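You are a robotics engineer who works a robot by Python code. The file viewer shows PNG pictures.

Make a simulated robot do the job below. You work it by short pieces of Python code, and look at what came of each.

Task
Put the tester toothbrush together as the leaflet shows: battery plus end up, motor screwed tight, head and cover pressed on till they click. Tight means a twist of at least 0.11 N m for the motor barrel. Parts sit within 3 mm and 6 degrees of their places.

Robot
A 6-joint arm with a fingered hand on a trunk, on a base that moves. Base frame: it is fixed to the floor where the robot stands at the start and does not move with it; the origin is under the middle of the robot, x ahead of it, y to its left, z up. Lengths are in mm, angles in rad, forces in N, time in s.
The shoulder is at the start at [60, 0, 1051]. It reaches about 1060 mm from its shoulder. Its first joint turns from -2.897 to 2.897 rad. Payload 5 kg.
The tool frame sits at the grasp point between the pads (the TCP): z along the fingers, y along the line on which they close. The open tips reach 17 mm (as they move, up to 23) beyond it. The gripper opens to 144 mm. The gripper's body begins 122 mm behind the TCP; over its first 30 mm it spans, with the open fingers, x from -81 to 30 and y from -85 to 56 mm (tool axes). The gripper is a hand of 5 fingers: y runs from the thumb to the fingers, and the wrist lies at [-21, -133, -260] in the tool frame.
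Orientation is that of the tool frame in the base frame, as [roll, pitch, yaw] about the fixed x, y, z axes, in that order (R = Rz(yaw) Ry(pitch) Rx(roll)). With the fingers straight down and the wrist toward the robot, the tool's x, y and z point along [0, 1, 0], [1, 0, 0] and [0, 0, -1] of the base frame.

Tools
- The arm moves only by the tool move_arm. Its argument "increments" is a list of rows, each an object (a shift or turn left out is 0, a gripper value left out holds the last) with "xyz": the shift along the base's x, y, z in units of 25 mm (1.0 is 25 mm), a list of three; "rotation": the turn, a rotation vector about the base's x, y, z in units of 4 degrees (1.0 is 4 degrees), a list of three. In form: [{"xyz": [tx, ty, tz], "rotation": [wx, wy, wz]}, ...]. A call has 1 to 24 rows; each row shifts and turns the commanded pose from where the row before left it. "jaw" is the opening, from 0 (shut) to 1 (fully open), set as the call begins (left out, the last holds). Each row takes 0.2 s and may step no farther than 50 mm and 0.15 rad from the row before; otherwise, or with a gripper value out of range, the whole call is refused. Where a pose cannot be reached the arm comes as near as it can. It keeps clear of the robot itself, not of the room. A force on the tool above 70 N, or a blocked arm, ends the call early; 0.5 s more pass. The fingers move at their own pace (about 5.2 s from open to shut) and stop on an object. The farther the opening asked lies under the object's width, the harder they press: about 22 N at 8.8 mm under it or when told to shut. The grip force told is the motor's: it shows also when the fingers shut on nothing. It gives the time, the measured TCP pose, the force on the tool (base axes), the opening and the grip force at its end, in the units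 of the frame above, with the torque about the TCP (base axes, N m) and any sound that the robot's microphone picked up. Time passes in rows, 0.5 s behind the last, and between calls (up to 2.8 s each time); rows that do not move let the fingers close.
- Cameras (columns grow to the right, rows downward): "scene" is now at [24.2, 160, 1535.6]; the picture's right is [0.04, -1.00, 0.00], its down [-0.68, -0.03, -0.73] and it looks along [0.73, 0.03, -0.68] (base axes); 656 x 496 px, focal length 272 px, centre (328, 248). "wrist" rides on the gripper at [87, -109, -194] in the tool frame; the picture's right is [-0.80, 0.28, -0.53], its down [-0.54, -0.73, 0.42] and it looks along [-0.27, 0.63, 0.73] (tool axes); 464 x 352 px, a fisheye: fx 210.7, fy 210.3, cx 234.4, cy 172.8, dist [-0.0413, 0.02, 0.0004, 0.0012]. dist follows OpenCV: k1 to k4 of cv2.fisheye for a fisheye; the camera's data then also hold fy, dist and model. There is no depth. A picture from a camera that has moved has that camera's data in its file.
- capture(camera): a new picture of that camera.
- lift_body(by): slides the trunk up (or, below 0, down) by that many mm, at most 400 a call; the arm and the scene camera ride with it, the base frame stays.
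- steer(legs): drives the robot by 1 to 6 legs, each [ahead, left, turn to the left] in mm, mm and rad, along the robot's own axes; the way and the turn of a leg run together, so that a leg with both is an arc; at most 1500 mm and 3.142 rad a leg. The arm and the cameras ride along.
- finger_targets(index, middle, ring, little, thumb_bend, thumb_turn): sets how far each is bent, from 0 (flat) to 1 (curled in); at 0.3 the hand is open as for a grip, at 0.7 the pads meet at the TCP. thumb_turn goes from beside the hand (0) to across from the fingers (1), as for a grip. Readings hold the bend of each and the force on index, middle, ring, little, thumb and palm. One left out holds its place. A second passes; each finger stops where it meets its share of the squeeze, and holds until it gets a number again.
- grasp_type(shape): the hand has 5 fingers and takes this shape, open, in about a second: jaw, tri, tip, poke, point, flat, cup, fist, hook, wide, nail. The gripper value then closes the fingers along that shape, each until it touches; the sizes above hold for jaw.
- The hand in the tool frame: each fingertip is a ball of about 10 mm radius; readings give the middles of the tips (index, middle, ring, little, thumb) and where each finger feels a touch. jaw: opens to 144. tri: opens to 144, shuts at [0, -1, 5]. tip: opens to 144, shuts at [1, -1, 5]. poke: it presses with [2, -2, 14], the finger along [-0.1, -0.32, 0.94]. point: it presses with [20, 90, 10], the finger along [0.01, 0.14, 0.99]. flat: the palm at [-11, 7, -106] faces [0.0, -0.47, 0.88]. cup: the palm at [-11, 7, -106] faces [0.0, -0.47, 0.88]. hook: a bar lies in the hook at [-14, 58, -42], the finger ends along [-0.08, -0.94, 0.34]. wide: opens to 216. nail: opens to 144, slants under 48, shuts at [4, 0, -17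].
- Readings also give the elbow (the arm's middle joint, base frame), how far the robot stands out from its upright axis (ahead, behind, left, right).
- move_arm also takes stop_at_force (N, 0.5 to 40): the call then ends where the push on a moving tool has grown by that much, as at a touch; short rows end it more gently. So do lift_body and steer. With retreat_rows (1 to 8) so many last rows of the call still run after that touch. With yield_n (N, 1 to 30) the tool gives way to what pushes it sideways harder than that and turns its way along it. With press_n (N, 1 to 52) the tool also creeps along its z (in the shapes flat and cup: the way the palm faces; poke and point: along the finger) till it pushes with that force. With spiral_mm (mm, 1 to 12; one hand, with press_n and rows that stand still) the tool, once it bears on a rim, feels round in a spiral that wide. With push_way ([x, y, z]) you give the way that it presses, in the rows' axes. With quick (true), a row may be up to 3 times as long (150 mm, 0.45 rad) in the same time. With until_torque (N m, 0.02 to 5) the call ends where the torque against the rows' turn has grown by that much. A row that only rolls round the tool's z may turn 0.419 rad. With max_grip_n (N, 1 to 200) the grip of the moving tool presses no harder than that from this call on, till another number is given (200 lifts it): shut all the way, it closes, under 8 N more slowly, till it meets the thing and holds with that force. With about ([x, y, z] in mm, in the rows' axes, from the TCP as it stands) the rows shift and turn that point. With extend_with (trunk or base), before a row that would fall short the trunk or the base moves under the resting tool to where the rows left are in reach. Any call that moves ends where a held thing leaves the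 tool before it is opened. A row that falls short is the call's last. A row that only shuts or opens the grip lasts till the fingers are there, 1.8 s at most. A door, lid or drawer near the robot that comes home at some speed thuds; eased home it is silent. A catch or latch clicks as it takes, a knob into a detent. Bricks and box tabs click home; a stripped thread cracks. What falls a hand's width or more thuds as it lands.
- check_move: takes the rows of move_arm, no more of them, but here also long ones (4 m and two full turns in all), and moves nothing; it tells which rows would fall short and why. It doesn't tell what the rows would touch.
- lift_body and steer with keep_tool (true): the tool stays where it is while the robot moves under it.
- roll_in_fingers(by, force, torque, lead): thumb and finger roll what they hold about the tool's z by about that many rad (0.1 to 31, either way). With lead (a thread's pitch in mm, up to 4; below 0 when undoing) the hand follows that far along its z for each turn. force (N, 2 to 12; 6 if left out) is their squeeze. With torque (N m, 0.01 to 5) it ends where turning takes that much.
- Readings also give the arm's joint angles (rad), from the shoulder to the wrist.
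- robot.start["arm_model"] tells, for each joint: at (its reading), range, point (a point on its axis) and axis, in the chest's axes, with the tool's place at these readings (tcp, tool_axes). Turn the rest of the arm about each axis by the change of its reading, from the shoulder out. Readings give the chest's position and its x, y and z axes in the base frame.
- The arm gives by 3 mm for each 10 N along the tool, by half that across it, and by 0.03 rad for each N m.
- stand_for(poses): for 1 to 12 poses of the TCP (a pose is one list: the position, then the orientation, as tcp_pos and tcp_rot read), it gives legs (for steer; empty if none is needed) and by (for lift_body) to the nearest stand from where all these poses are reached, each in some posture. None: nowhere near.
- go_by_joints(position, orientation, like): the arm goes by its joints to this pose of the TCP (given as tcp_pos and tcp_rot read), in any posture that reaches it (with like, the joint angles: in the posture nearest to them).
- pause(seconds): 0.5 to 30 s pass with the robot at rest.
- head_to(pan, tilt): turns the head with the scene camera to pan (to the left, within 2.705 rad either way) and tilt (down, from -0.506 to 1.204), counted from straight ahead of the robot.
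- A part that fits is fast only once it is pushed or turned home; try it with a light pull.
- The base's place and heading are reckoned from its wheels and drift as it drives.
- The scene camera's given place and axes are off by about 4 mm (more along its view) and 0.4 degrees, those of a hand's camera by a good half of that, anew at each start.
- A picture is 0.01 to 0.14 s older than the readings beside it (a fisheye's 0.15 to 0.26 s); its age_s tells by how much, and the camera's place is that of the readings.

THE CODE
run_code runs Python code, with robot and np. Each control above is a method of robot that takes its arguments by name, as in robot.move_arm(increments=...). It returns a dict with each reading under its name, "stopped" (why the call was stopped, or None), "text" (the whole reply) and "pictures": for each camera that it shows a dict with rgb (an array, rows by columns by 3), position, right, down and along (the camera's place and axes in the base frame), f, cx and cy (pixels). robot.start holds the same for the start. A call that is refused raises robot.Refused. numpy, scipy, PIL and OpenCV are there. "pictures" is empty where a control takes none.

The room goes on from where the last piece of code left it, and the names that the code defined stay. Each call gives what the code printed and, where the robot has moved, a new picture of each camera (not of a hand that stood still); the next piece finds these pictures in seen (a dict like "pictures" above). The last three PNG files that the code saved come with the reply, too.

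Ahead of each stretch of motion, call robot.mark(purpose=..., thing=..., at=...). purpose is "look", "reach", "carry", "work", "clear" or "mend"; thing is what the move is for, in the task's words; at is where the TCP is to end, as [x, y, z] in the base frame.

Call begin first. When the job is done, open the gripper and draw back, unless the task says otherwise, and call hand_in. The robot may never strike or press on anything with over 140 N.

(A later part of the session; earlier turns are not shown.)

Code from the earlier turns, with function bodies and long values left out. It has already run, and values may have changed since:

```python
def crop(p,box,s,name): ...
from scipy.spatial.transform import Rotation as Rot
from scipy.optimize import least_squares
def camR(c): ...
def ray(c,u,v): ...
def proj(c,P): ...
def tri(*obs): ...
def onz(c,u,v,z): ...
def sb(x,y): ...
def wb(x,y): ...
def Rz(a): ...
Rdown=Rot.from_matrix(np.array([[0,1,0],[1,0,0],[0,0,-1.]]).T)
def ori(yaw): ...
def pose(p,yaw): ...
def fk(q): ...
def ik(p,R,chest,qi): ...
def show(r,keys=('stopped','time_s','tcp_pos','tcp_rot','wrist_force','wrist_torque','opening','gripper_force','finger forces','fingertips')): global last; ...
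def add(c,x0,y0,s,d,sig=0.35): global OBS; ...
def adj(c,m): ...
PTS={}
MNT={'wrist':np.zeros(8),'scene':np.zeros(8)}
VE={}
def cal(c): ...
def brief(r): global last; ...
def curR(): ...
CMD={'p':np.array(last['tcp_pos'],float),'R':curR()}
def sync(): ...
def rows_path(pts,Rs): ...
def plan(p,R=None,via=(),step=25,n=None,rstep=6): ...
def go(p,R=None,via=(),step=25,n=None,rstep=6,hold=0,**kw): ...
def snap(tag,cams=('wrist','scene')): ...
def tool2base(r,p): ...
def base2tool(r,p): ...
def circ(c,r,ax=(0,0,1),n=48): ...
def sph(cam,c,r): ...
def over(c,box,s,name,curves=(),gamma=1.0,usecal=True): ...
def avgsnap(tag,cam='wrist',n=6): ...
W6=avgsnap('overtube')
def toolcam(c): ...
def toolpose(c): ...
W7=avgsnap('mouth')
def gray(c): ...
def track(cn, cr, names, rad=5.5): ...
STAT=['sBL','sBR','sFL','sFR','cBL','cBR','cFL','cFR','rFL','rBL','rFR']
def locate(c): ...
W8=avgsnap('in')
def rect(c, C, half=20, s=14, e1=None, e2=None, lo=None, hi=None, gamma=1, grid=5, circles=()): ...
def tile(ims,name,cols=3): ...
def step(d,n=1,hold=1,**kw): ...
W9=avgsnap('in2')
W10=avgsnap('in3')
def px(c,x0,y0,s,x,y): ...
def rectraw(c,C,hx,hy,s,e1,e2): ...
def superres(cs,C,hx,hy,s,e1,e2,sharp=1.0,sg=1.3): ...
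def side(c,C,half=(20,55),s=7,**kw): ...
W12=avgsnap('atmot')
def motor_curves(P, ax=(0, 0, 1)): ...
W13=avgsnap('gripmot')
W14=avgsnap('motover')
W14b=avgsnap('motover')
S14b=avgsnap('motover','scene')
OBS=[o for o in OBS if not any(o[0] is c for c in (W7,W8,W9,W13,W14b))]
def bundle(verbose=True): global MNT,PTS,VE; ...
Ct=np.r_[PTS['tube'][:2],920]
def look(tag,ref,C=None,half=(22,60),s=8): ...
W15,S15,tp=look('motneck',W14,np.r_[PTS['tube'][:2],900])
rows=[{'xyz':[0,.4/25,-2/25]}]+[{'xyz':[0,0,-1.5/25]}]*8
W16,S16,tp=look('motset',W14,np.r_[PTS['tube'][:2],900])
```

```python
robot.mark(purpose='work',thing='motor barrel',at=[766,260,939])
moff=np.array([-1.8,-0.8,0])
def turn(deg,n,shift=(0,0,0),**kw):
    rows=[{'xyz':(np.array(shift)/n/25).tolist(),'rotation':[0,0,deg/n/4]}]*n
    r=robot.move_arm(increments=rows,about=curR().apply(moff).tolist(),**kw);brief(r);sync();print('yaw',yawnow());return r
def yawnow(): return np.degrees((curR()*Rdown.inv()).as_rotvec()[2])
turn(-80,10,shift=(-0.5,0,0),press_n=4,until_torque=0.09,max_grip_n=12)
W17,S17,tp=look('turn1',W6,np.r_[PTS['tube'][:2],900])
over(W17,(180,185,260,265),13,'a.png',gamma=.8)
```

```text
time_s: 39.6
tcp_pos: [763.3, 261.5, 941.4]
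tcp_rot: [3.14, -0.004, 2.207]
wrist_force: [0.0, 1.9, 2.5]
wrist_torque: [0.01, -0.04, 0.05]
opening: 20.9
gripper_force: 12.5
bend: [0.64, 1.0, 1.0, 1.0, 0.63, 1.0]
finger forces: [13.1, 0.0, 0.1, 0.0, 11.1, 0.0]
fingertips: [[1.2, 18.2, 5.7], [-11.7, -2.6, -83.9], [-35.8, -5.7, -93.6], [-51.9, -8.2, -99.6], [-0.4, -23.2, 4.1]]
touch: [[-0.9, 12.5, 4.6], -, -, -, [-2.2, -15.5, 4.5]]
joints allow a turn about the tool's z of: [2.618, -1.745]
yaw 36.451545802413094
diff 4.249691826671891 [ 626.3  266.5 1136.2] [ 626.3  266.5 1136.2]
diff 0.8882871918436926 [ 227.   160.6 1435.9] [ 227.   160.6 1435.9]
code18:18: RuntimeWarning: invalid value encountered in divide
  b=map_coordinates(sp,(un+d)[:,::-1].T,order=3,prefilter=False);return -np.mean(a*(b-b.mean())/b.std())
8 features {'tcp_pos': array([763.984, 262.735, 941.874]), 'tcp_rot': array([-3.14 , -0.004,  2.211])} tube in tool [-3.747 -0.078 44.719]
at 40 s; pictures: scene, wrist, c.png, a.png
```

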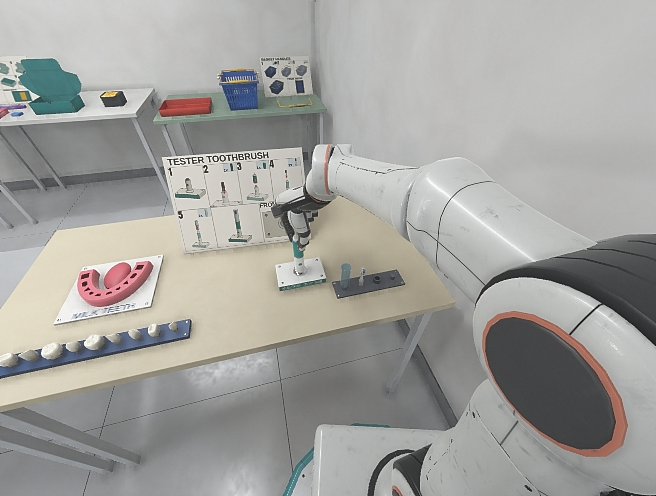

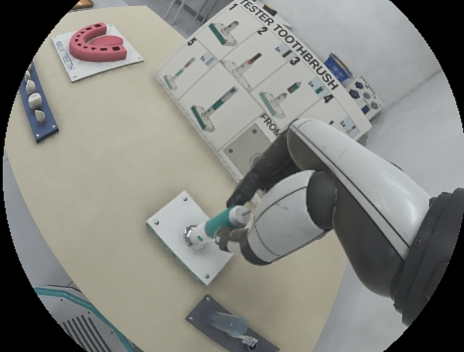

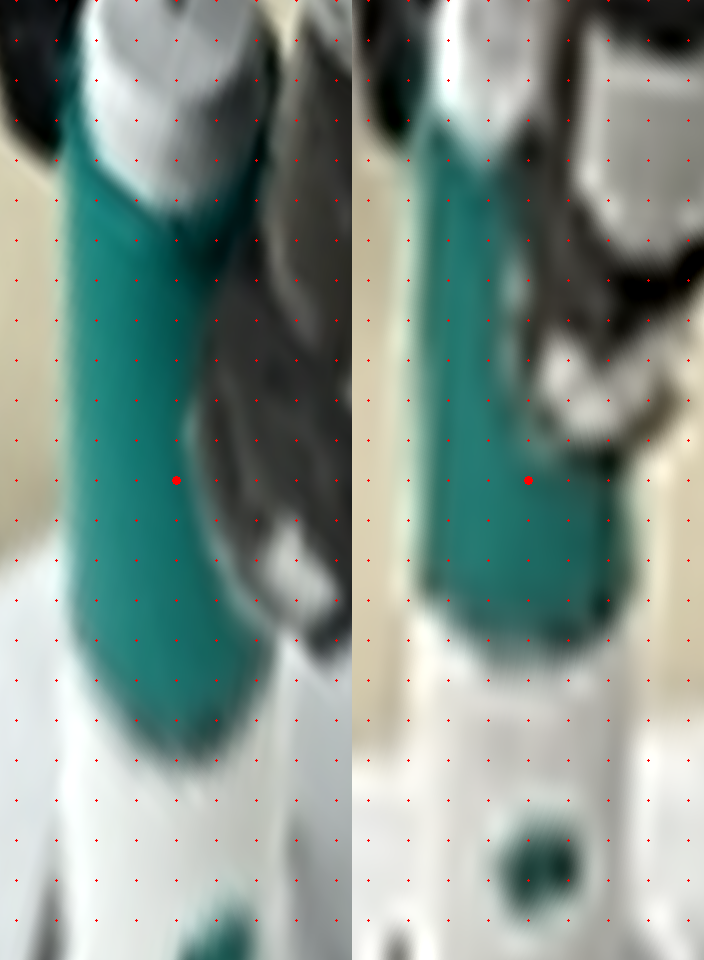

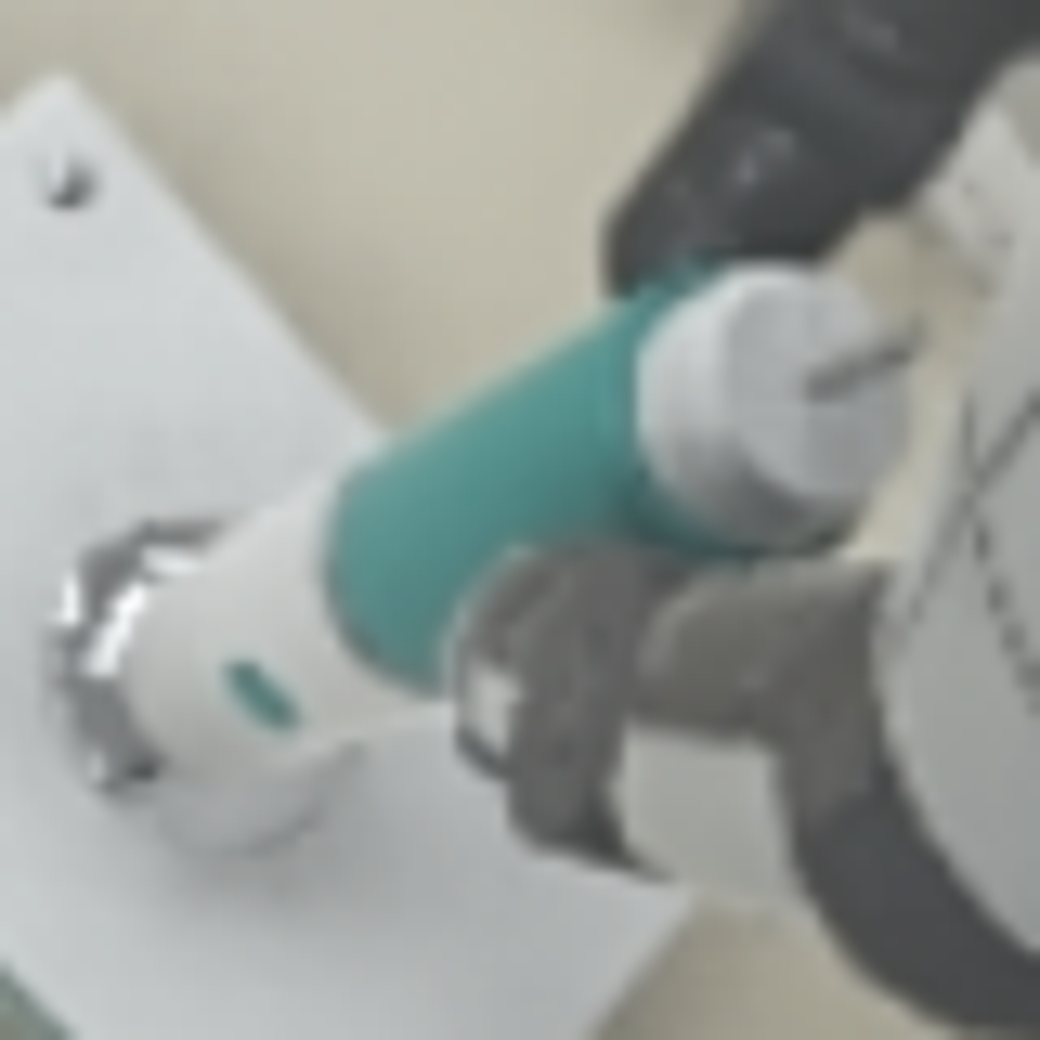

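```python
turn(-140,18,shift=(0,0.4,0),press_n=4,until_torque=0.09)
W18,S18,tp=look('turn2',W6,np.r_[PTS['tube'][:2],900])
over(W18,(180,185,260,265),13,'a.png',gamma=.8)
```

```text
time_s: 43.6
tcp_pos: [766.7, 258.7, 941.4]
tcp_rot: [3.137, -0.007, -0.237]
wrist_force: [1.1, -1.0, 5.6]
wrist_torque: [-0.03, 0.03, -0.01]
opening: 21.9
gripper_force: 12.1
bend: [0.64, 1.0, 1.0, 1.0, 0.63, 1.0]
finger forces: [13.3, 0.0, 0.0, 0.0, 11.7, 0.1]
fingertips: [[1.4, 20.6, 6.1], [-11.7, -2.6, -83.9], [-35.8, -5.7, -93.6], [-51.9, -8.2, -99.6], [0.0, -22.4, 4.1]]
touch: [[0.0, 13.0, 6.3], -, -, -, [-1.0, -15.4, 4.0]]
joints allow a turn about the tool's z of: [0.175, -4.189]
yaw -103.5793411896717
diff 1.7083823145245558 [ 876.2  345.4 1134.9] [ 876.2  345.4 1134.9]
diff 0.8895267833726724 [ 227.7  161.1 1435.9] [ 227.7  161.1 1435.9]
7 features {'tcp_pos': array([768.847, 258.107, 941.42 ]), 'tcp_rot': array([ 3.14 , -0.005, -0.226])} tube in tool [-3.359 -1.109 44.263]
at 44 s; pictures: scene, wrist, c.png, a.png
```

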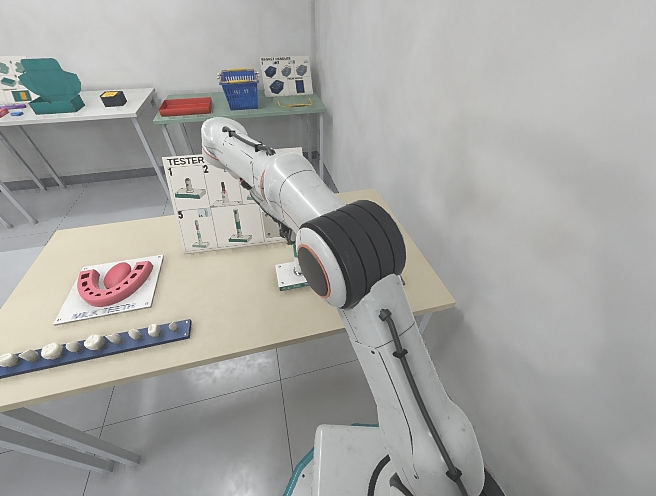

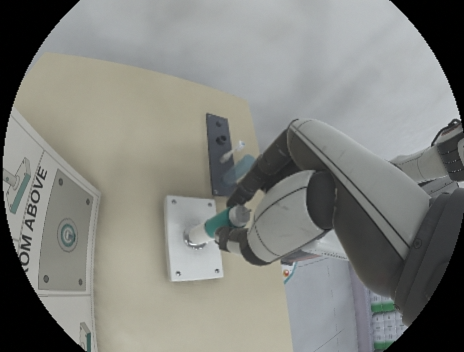

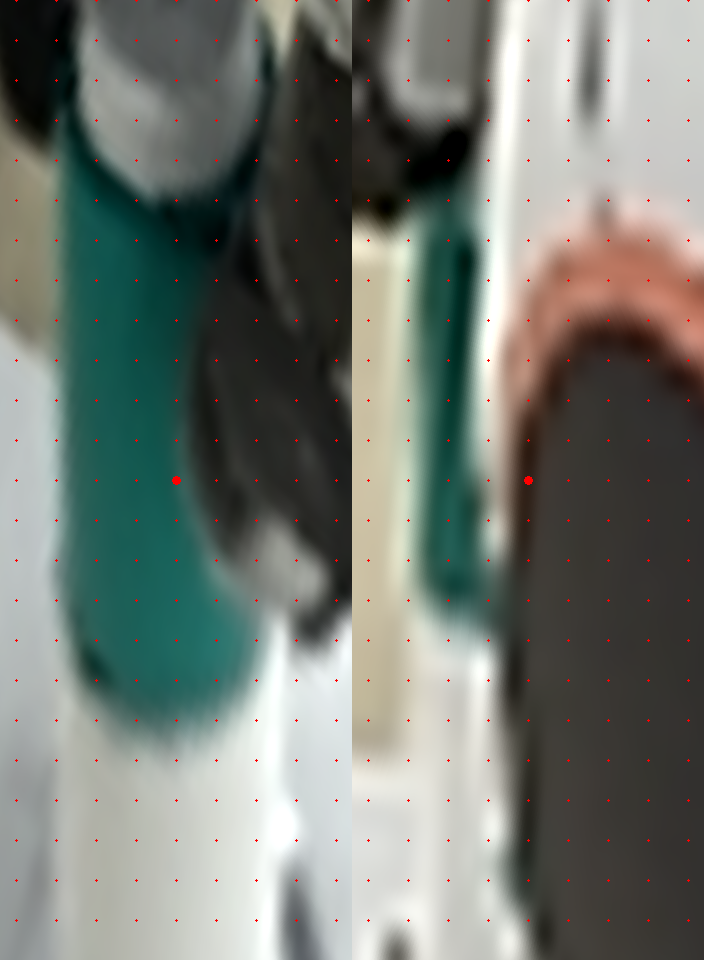

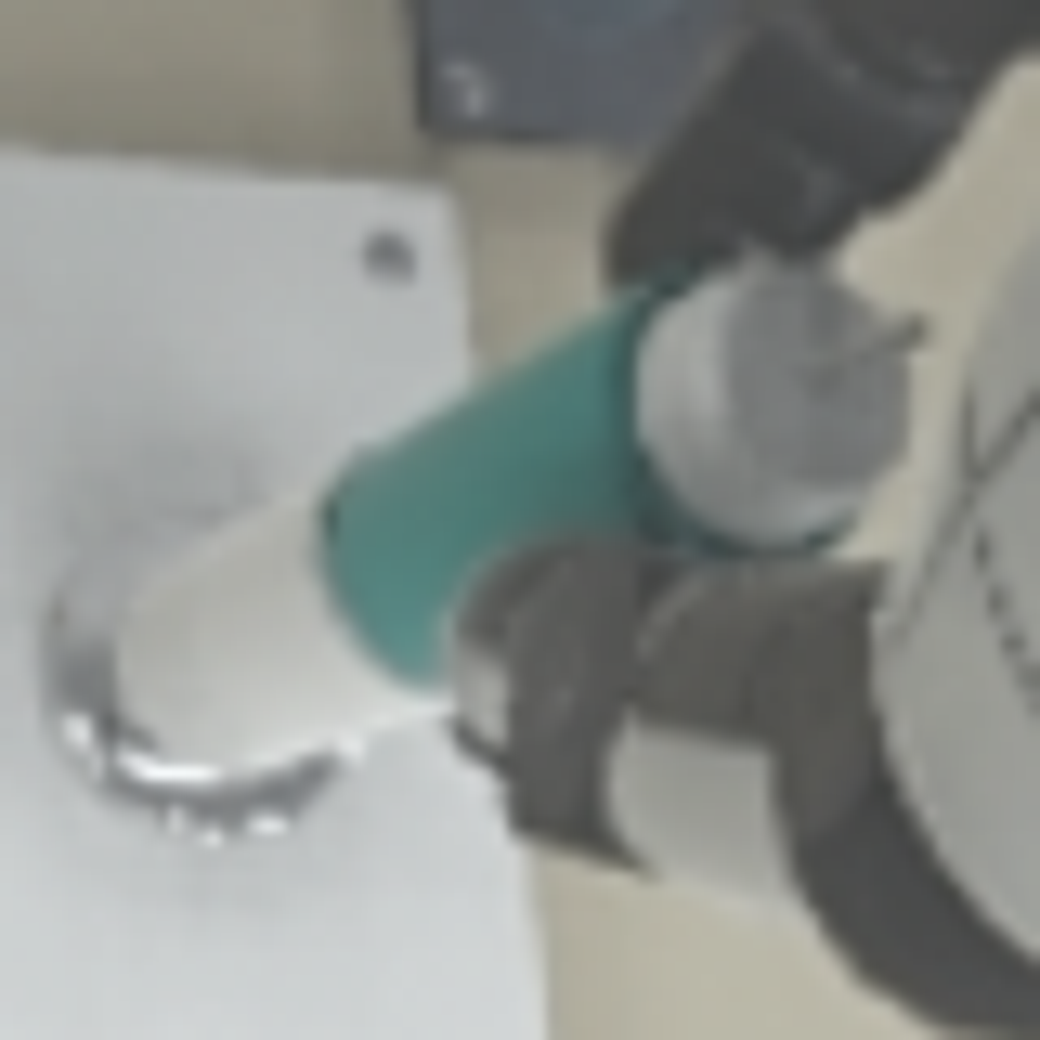

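```python
rows=[{'xyz':[0,0,1.2/25]},{'xyz':[0,0,0.3/25]},{'xyz':[-3.5/25,1.8/25,0]}]
w=np.array([.5,.8]+[1]*10+[.8,.5]);w=w/w.sum()*220
rows+=[{'rotation':[0,0,a/4]} for a in w]
print(w.max())
try:
    brief(robot.move_arm(increments=rows+[{'xyz':[0,0,0]}],jaw=0.32));sync();print(yawnow())
    W19,S19,tp=look('regrip',W14,np.r_[PTS['tube'][:2],925],half=(22,70),s=7)
    over(W19,(180,185,260,265),13,'a.png',gamma=.8)
except robot.Refused as e: print(e)
```

```text
17.46031746031746
time_s: 47.9
tcp_pos: [761.3, 263.0, 940.4]
tcp_rot: [3.138, -0.003, -2.679]
wrist_force: [0.2, -1.1, -0.2]
wrist_torque: [0.0, -0.02, 0.01]
opening: 47.0
gripper_force: 0.1
bend: [0.56, 0.93, 0.95, 0.96, 0.57, 1.0]
finger forces: [0.0, 0.1, 0.0, 0.1, 0.0, 0.1]
fingertips: [[0.0, 34.2, 5.6], [-13.6, -4.7, -66.7], [-35.1, -10.1, -79.2], [-52.2, -11.8, -87.6], [-0.4, -34.1, 4.2]]
joints allow a turn about the tool's z of: [4.014, -0.349]
116.50405090120586
diff 8.2737273053814 [ 733.3  126.2 1133.1] [ 733.3  126.2 1133.1]
diff 0.8891538814581694 [ 227.9  160.7 1435.8] [ 227.9  160.7 1435.8]
7 features {'tcp_pos': array([763.473, 260.9  , 938.852]), 'tcp_rot': array([ 3.14 , -0.003, -2.685])} tube in tool [-1.914 -2.18  41.702]
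at 48 s; pictures: scene, wrist, c.png, a.png
```

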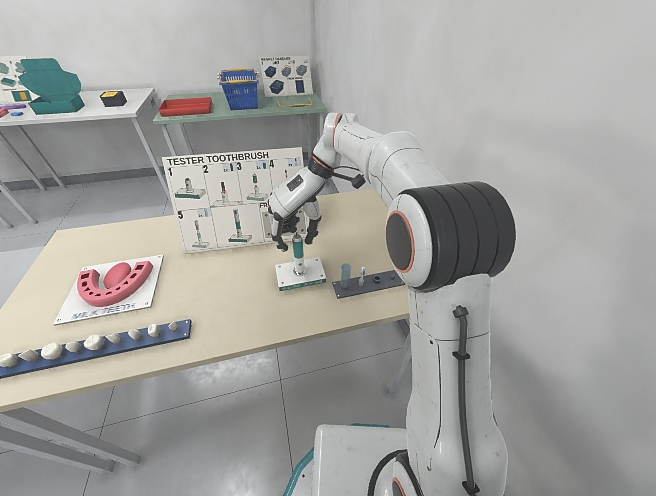

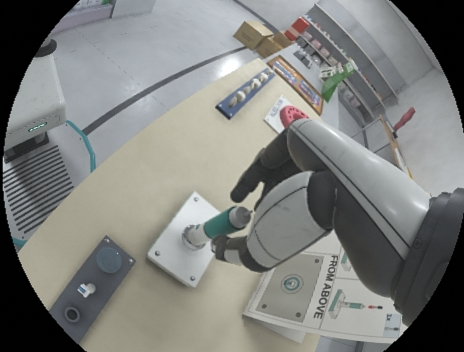

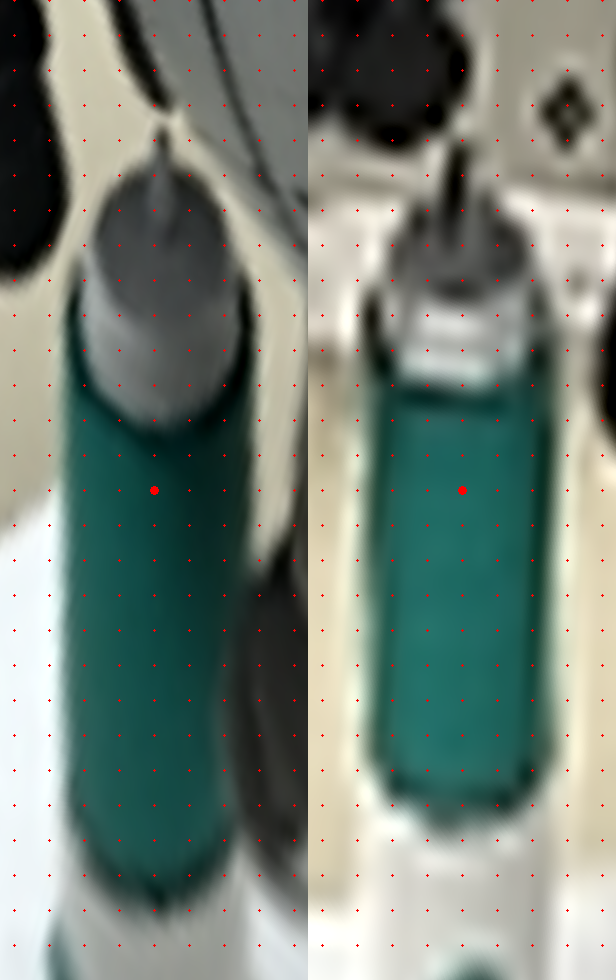

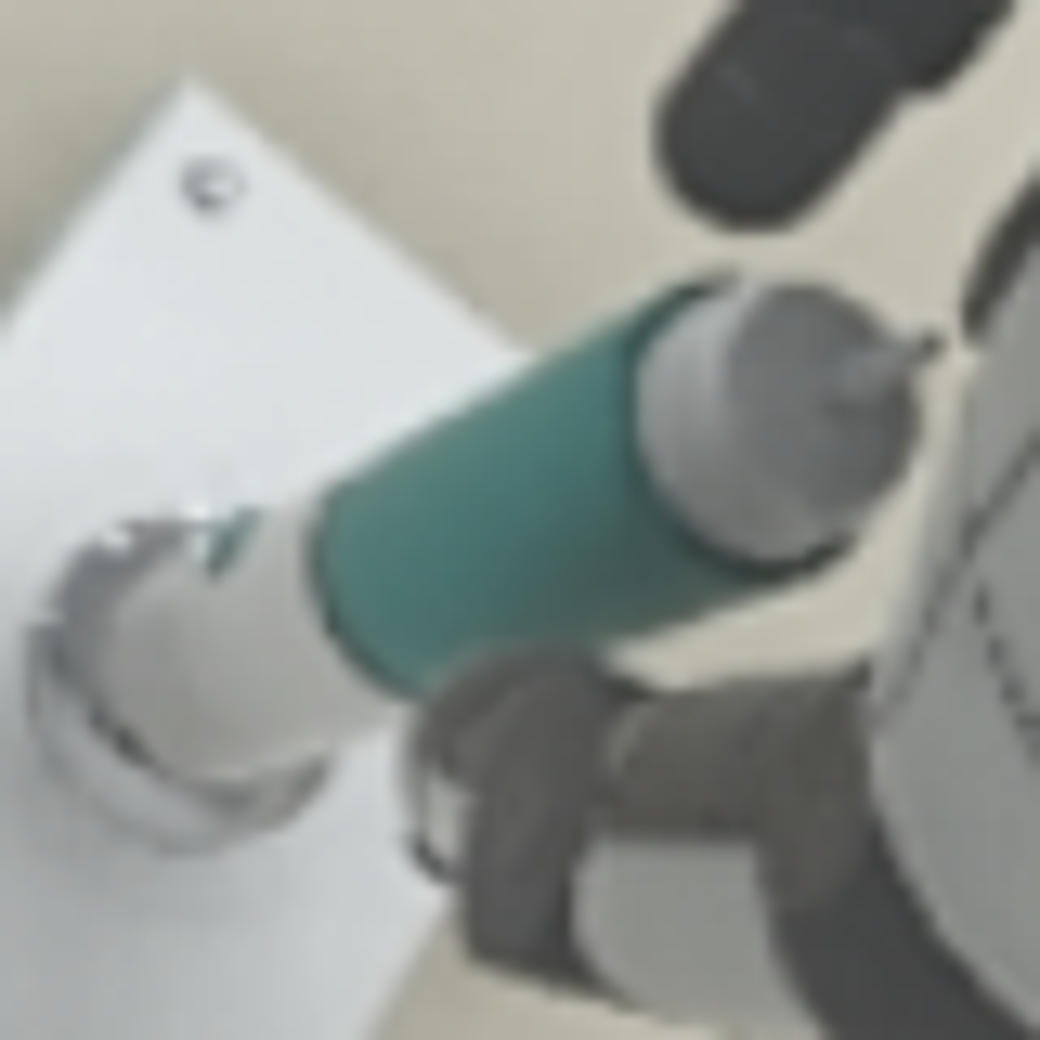

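```python
brief(robot.move_arm(increments=[{'xyz':[.6/25,-1.1/25,0]},{'xyz':[0,0,0]},{'xyz':[0,0,0]},{'xyz':[0,0,0]},{'xyz':[0,0,0]}],jaw=0,max_grip_n=12));sync()
if last['finger forces'][0]<9: brief(robot.move_arm(increments=[{'xyz':[0,0,0]}]*2))
turn(-220,24,shift=(0,0,0),press_n=3,until_torque=0.09)
W20,S20,tp=look('turn3',W6,np.r_[PTS['tube'][:2],900])
over(W20,(180,185,260,265),13,'a.png',gamma=.8)
```

```text
time_s: 49.3
tcp_pos: [762.4, 260.5, 939.6]
tcp_rot: [3.137, -0.009, -2.681]
wrist_force: [-1.1, -0.1, -1.2]
mean force: [0.15, -0.02, 0.04]
wrist_torque: [-0.01, 0.0, 0.0]
opening: 23.8
gripper_force: 12.0
bend: [0.64, 0.93, 0.96, 0.97, 0.62, 1.0]
finger forces: [5.0, 0.1, 0.0, 0.0, 4.5, 0.0]
fingertips: [[0.5, 20.4, 5.9], [-13.6, -5.3, -67.8], [-35.7, -10.0, -80.3], [-51.9, -11.9, -88.0], [0.3, -24.7, 4.0]]
touch: [[-0.2, 11.7, 5.7], -, -, -, [-1.8, -16.1, 3.9]]
joints allow a turn about the tool's z of: [4.014, -0.349]
time_s: 50.2
tcp_pos: [762.4, 260.2, 939.7]
tcp_rot: [3.138, -0.009, -2.683]
wrist_force: [0.4, -0.6, -0.5]
mean force: [0.28, -0.46, -0.29]
wrist_torque: [-0.03, -0.05, 0.0]
opening: 22.2
gripper_force: 11.6
bend: [0.64, 0.99, 1.0, 1.0, 0.63, 1.0]
finger forces: [11.5, 0.1, 0.0, 0.0, 11.6, 0.0]
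fingertips: [[0.8, 19.7, 5.1], [-12.1, -4.7, -80.2], [-35.4, -9.0, -90.9], [-52.0, -8.8, -98.5], [0.5, -24.0, 3.7]]
touch: [[-0.2, 12.0, 6.3], -, -, -, [-1.2, -14.9, 4.2]]
joints allow a turn about the tool's z of: [4.014, -0.349]
time_s: 55.4
tcp_pos: [765.2, 259.9, 938.7]
tcp_rot: [3.139, -0.008, -0.238]
wrist_force: [-0.7, -0.1, 3.3]
wrist_torque: [-0.03, 0.01, 0.0]
opening: 22.7
gripper_force: 11.8
bend: [0.64, 1.0, 1.0, 1.0, 0.63, 1.0]
finger forces: [11.6, 0.0, 0.0, 0.1, 10.6, 0.0]
fingertips: [[0.9, 19.4, 6.1], [-12.1, -2.9, -82.7], [-36.2, -5.7, -93.3], [-52.2, -7.8, -99.9], [0.8, -23.1, 4.1]]
touch: [[0.7, 12.8, 6.0], -, -, -, [-0.4, -15.1, 3.8]]
joints allow a turn about the tool's z of: [0.175, -4.189]
yaw -103.63630359634796
diff 1.9408429663009403 [ 875.7  346.7 1132.1] [ 875.7  346.7 1132.1]
diff 0.8904631359821663 [ 227.6  161.3 1435.8] [ 227.6  161.3 1435.8]
7 features {'tcp_pos': array([768.286, 258.926, 938.769]), 'tcp_rot': array([ 3.137, -0.007, -0.23 ])} tube in tool [-2.698 -0.548 41.61 ]
at 55 s; pictures: scene, wrist, c.png, a.png
```

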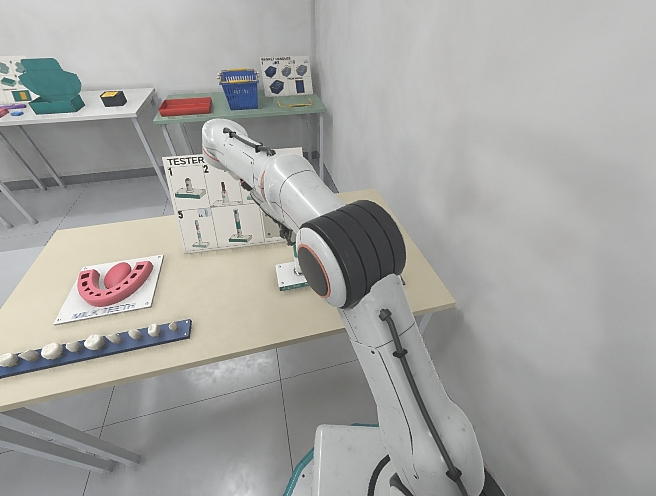

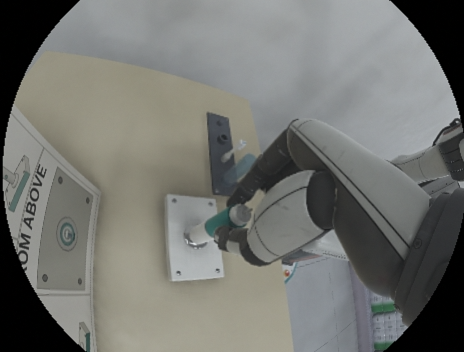

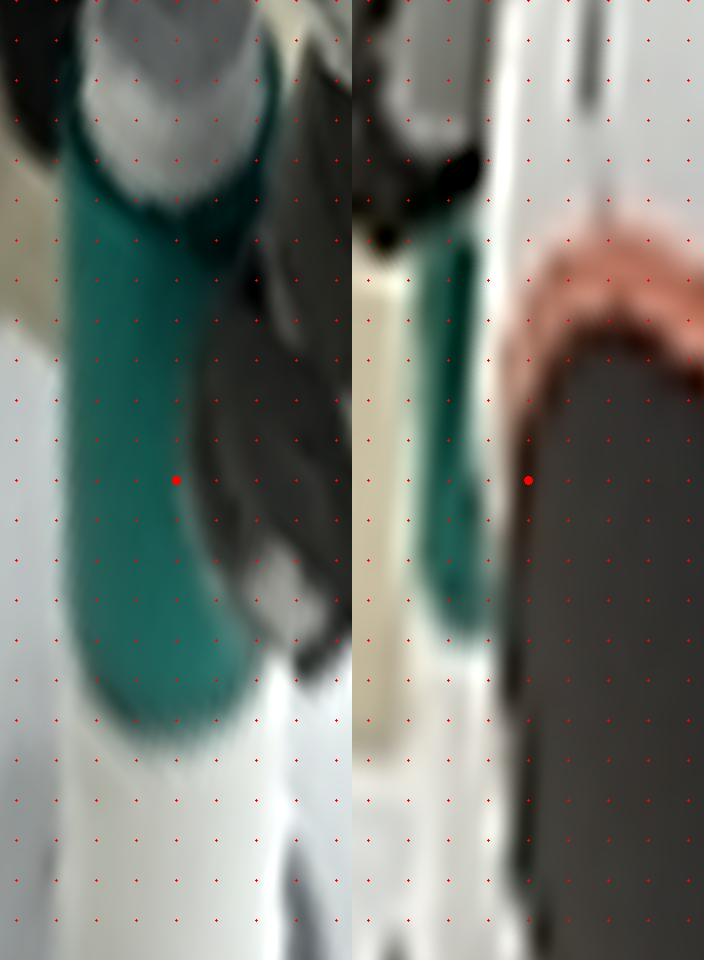

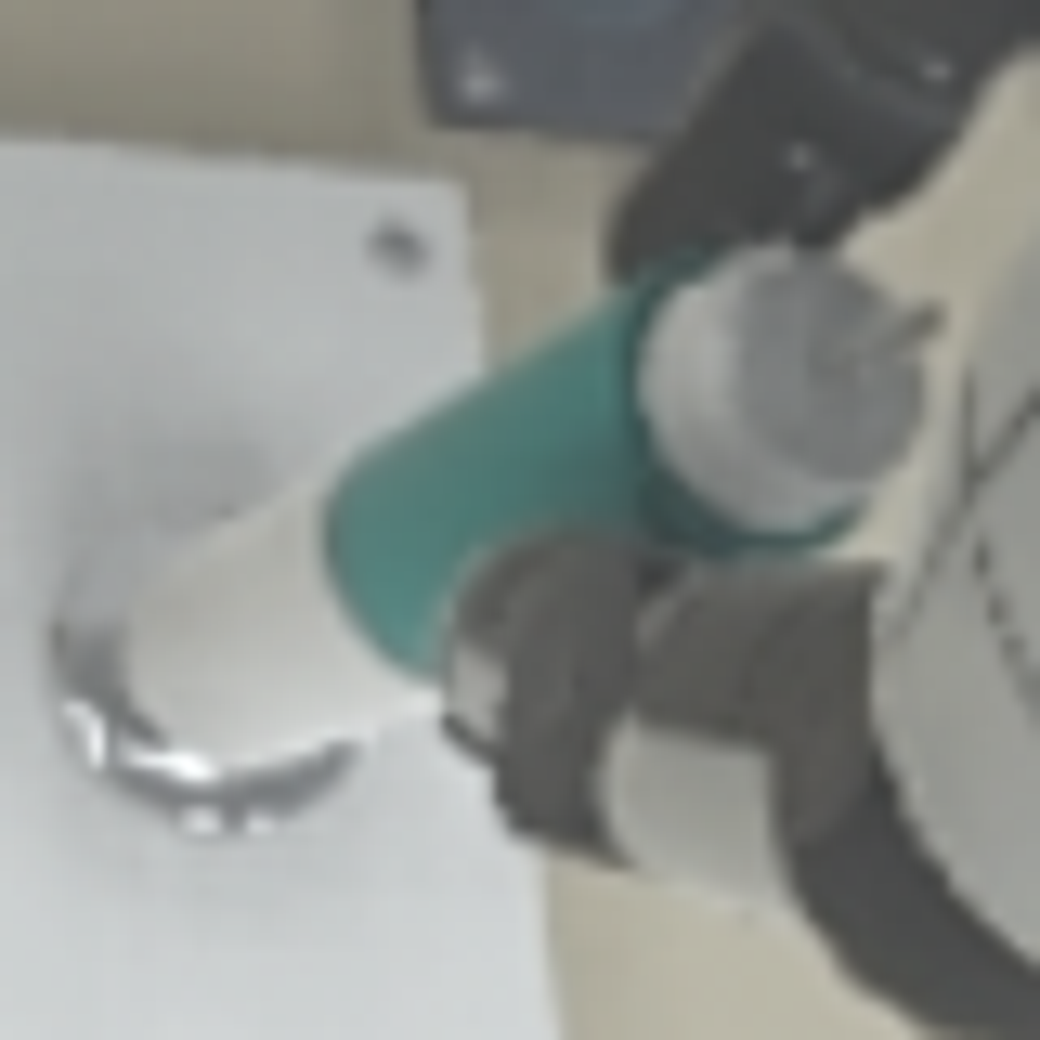

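```python
brief(robot.move_arm(increments=[{'xyz':[0,0,1.2/25]},{'xyz':[0,0,1.2/25]},{'xyz':[0,0,0]},{'xyz':[0,0,0]}]));sync()
```

```text
time_s: 56.2
tcp_pos: [765.2, 259.8, 938.9]
tcp_rot: [3.138, -0.001, -0.235]
wrist_force: [0.1, -0.3, 1.2]
mean force: [-0.52, 0.38, 0.94]
wrist_torque: [0.0, 0.02, 0.0]
opening: 22.7
gripper_force: 11.8
bend: [0.64, 1.0, 1.0, 1.0, 0.63, 1.0]
finger forces: [10.8, 0.1, 0.0, 0.0, 10.7, 0.0]
fingertips: [[0.9, 19.4, 6.1], [-12.1, -2.9, -82.7], [-36.2, -5.7, -93.3], [-52.2, -7.8, -99.9], [0.8, -23.1, 4.1]]
touch: [[-0.1, 13.3, 6.1], -, -, -, [-0.8, -14.5, 3.9]]
joints allow a turn about the tool's z of: [0.175, -4.189]
at 56 s; pictures: scene, wrist
```

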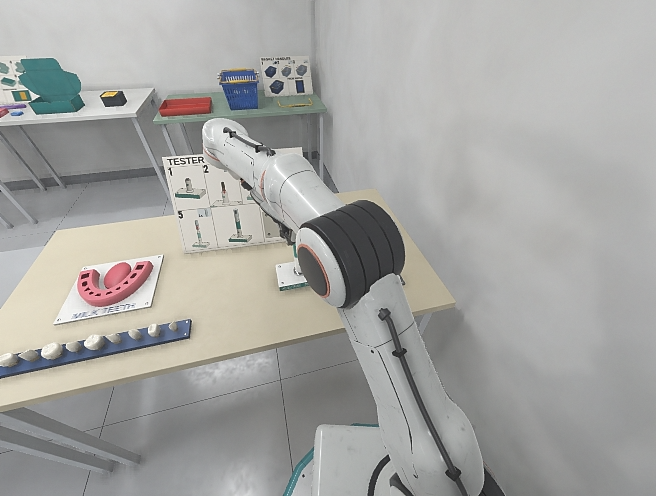

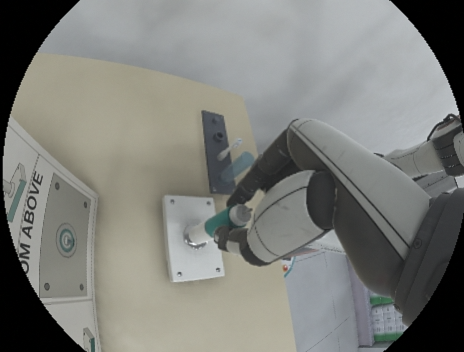

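```python
brief(robot.move_arm(increments=[{'xyz':[0,0,1.5/25]},{'xyz':[0,0,1.5/25]},{'xyz':[0,0,0]},{'xyz':[0,0,0]}]));sync()
```

```text
time_s: 57.1
tcp_pos: [765.8, 258.7, 938.8]
tcp_rot: [3.136, -0.001, -0.236]
wrist_force: [-1.0, 0.0, -3.8]
mean force: [-0.22, 0.05, -3.45]
wrist_torque: [-0.03, -0.02, 0.01]
opening: 22.6
gripper_force: 12.4
bend: [0.64, 1.0, 1.0, 1.0, 0.63, 1.0]
finger forces: [10.1, 0.0, 0.0, 0.0, 9.5, 0.0]
fingertips: [[0.9, 19.4, 6.1], [-12.1, -2.9, -82.7], [-36.2, -5.7, -93.3], [-52.2, -7.8, -99.9], [0.8, -23.1, 4.1]]
touch: [[-0.1, 12.4, 6.3], -, -, -, [-0.7, -14.4, 4.3]]
joints allow a turn about the tool's z of: [0.175, -4.189]
at 57 s; pictures: scene, wrist
```

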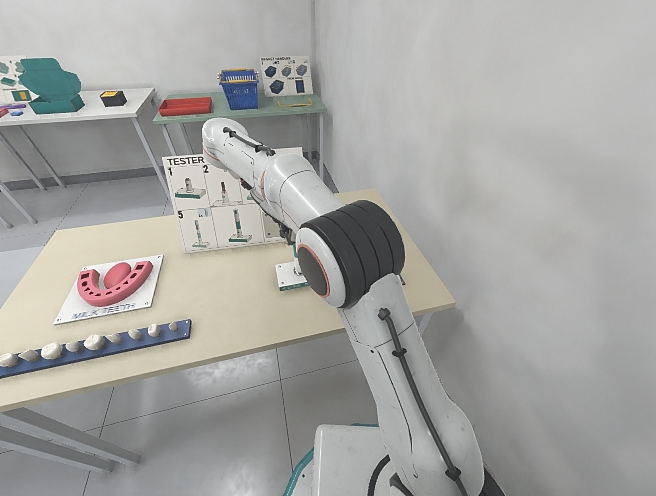

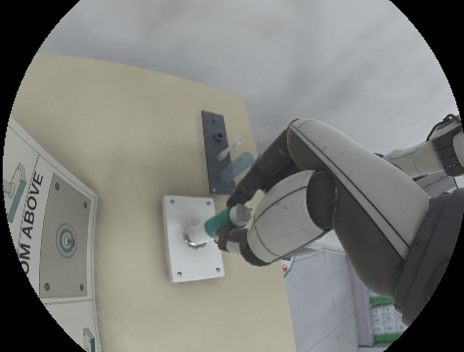

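```python
rows=[{'xyz':[0,0,-2/25]},{'xyz':[0,0,-0.3/25]},{'xyz':[-3.5/25,1.1/25,0]}]
rows+=[{'rotation':[0,0,a/4]} for a in w]
brief(robot.move_arm(increments=rows+[{'xyz':[0,0,0]}],jaw=0.32));sync();print(yawnow())
W21,S21,tp=look('regrip2',W14,np.r_[PTS['tube'][:2],925],half=(22,70),s=7)
over(W21,(180,185,260,265),13,'a.png',gamma=.8)
```

```text
time_s: 61.7
tcp_pos: [763.4, 261.1, 940.7]
tcp_rot: [-3.142, -0.001, -2.678]
wrist_force: [0.0, 0.0, -0.6]
wrist_torque: [-0.01, 0.0, -0.04]
opening: 47.0
gripper_force: 0.1
bend: [0.56, 0.93, 0.95, 0.96, 0.56, 1.0]
finger forces: [0.0, 0.0, 0.0, 0.0, 0.0, 0.0]
fingertips: [[-0.4, 33.9, 6.0], [-13.4, -5.2, -67.1], [-34.9, -9.4, -79.4], [-50.7, -11.2, -87.5], [-0.2, -34.0, 3.9]]
joints allow a turn about the tool's z of: [4.014, -0.349]
116.5618776391177
diff 3.4293670813740857 [ 735.9  124.8 1132.6] [ 735.9  124.8 1132.6]
diff 0.8890155799239444 [ 227.9  160.6 1435.8] [ 227.9  160.6 1435.8]
7 features {'tcp_pos': array([763.923, 260.009, 938.692]), 'tcp_rot': array([-3.142, -0.003, -2.68 ])} tube in tool [-1.915 -1.105 41.547]
at 62 s; pictures: scene, wrist, c.png, a.png
```

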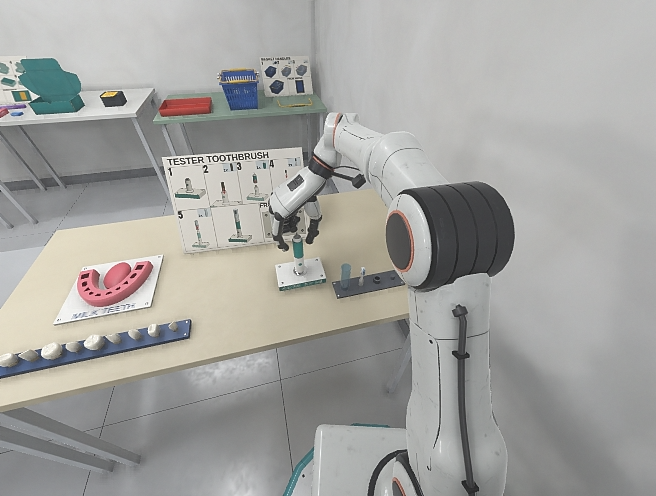

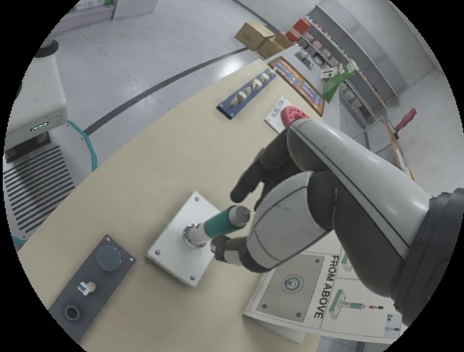

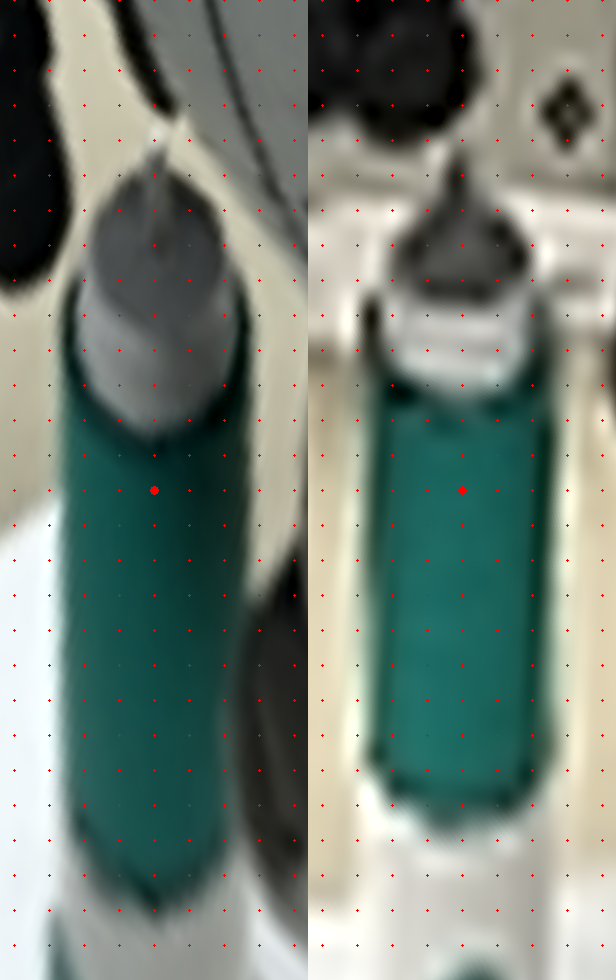

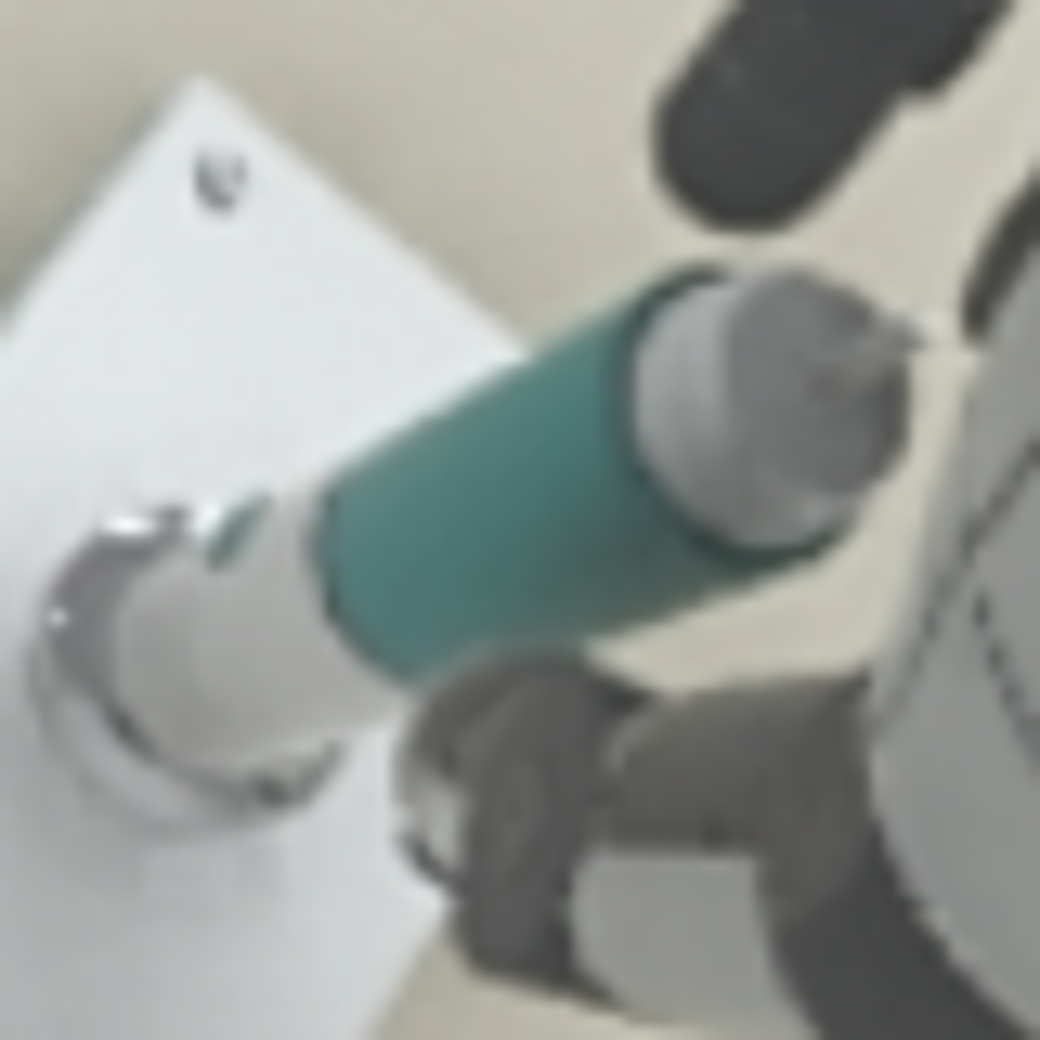

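```python
brief(robot.move_arm(increments=[{'xyz':[0,0,0]}]*2,jaw=0,max_grip_n=12));sync()
if last['finger forces'][0]<9: brief(robot.move_arm(increments=[{'xyz':[0,0,0]}]*2))
turn(-220,24,shift=(0,0,0),press_n=2,until_torque=0.09)
W22,S22,tp=look('turn4',W6,np.r_[PTS['tube'][:2],900])
over(W22,(180,185,260,265),13,'a.png',gamma=.8)
```

```text
time_s: 63.8
tcp_pos: [762.8, 260.8, 938.8]
tcp_rot: [3.14, -0.003, -2.68]
wrist_force: [0.3, 1.5, 0.6]
mean force: [0.1, 0.35, 0.06]
wrist_torque: [0.02, 0.05, 0.0]
opening: 25.2
gripper_force: 12.4
bend: [0.65, 0.98, 1.0, 1.0, 0.62, 1.0]
finger forces: [10.2, 0.0, 0.0, 0.0, 9.4, 0.0]
fingertips: [[0.7, 20.0, 5.4], [-12.0, -4.2, -76.9], [-34.8, -9.7, -88.8], [-51.7, -8.6, -97.6], [-0.1, -24.9, 4.0]]
touch: [[0.9, 11.9, 4.9], -, -, -, [-0.1, -15.7, 4.7]]
joints allow a turn about the tool's z of: [4.014, -0.349]
time_s: 69.0
tcp_pos: [765.7, 260.0, 937.0]
tcp_rot: [3.138, -0.007, -0.237]
wrist_force: [-1.2, -0.2, 3.9]
wrist_torque: [-0.02, 0.07, 0.05]
opening: 25.2
gripper_force: 11.6
bend: [0.64, 1.0, 1.0, 1.0, 0.62, 1.0]
finger forces: [11.1, 0.0, 0.0, 0.1, 10.2, 0.0]
fingertips: [[1.1, 20.0, 5.1], [-12.1, -2.6, -83.0], [-36.2, -5.0, -93.2], [-52.3, -7.7, -100.9], [1.4, -23.3, 3.6]]
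touch: [[1.2, 13.1, 4.0], -, -, -, [-0.1, -14.3, 3.1]]
joints allow a turn about the tool's z of: [0.175, -4.189]
yaw -103.57922001023127
diff 21.158582729231973 [ 875.2  345.3 1130.8] [ 875.2  345.3 1130.8]
diff 0.8877278389719381 [ 227.6  161.3 1435.8] [ 227.6  161.3 1435.8]
7 features {'tcp_pos': array([767.676, 257.968, 937.44 ]), 'tcp_rot': array([ 3.138, -0.005, -0.229])} tube in tool [-2.251 -1.552 40.285]
at 69 s; pictures: scene, wrist, c.png, a.png
```

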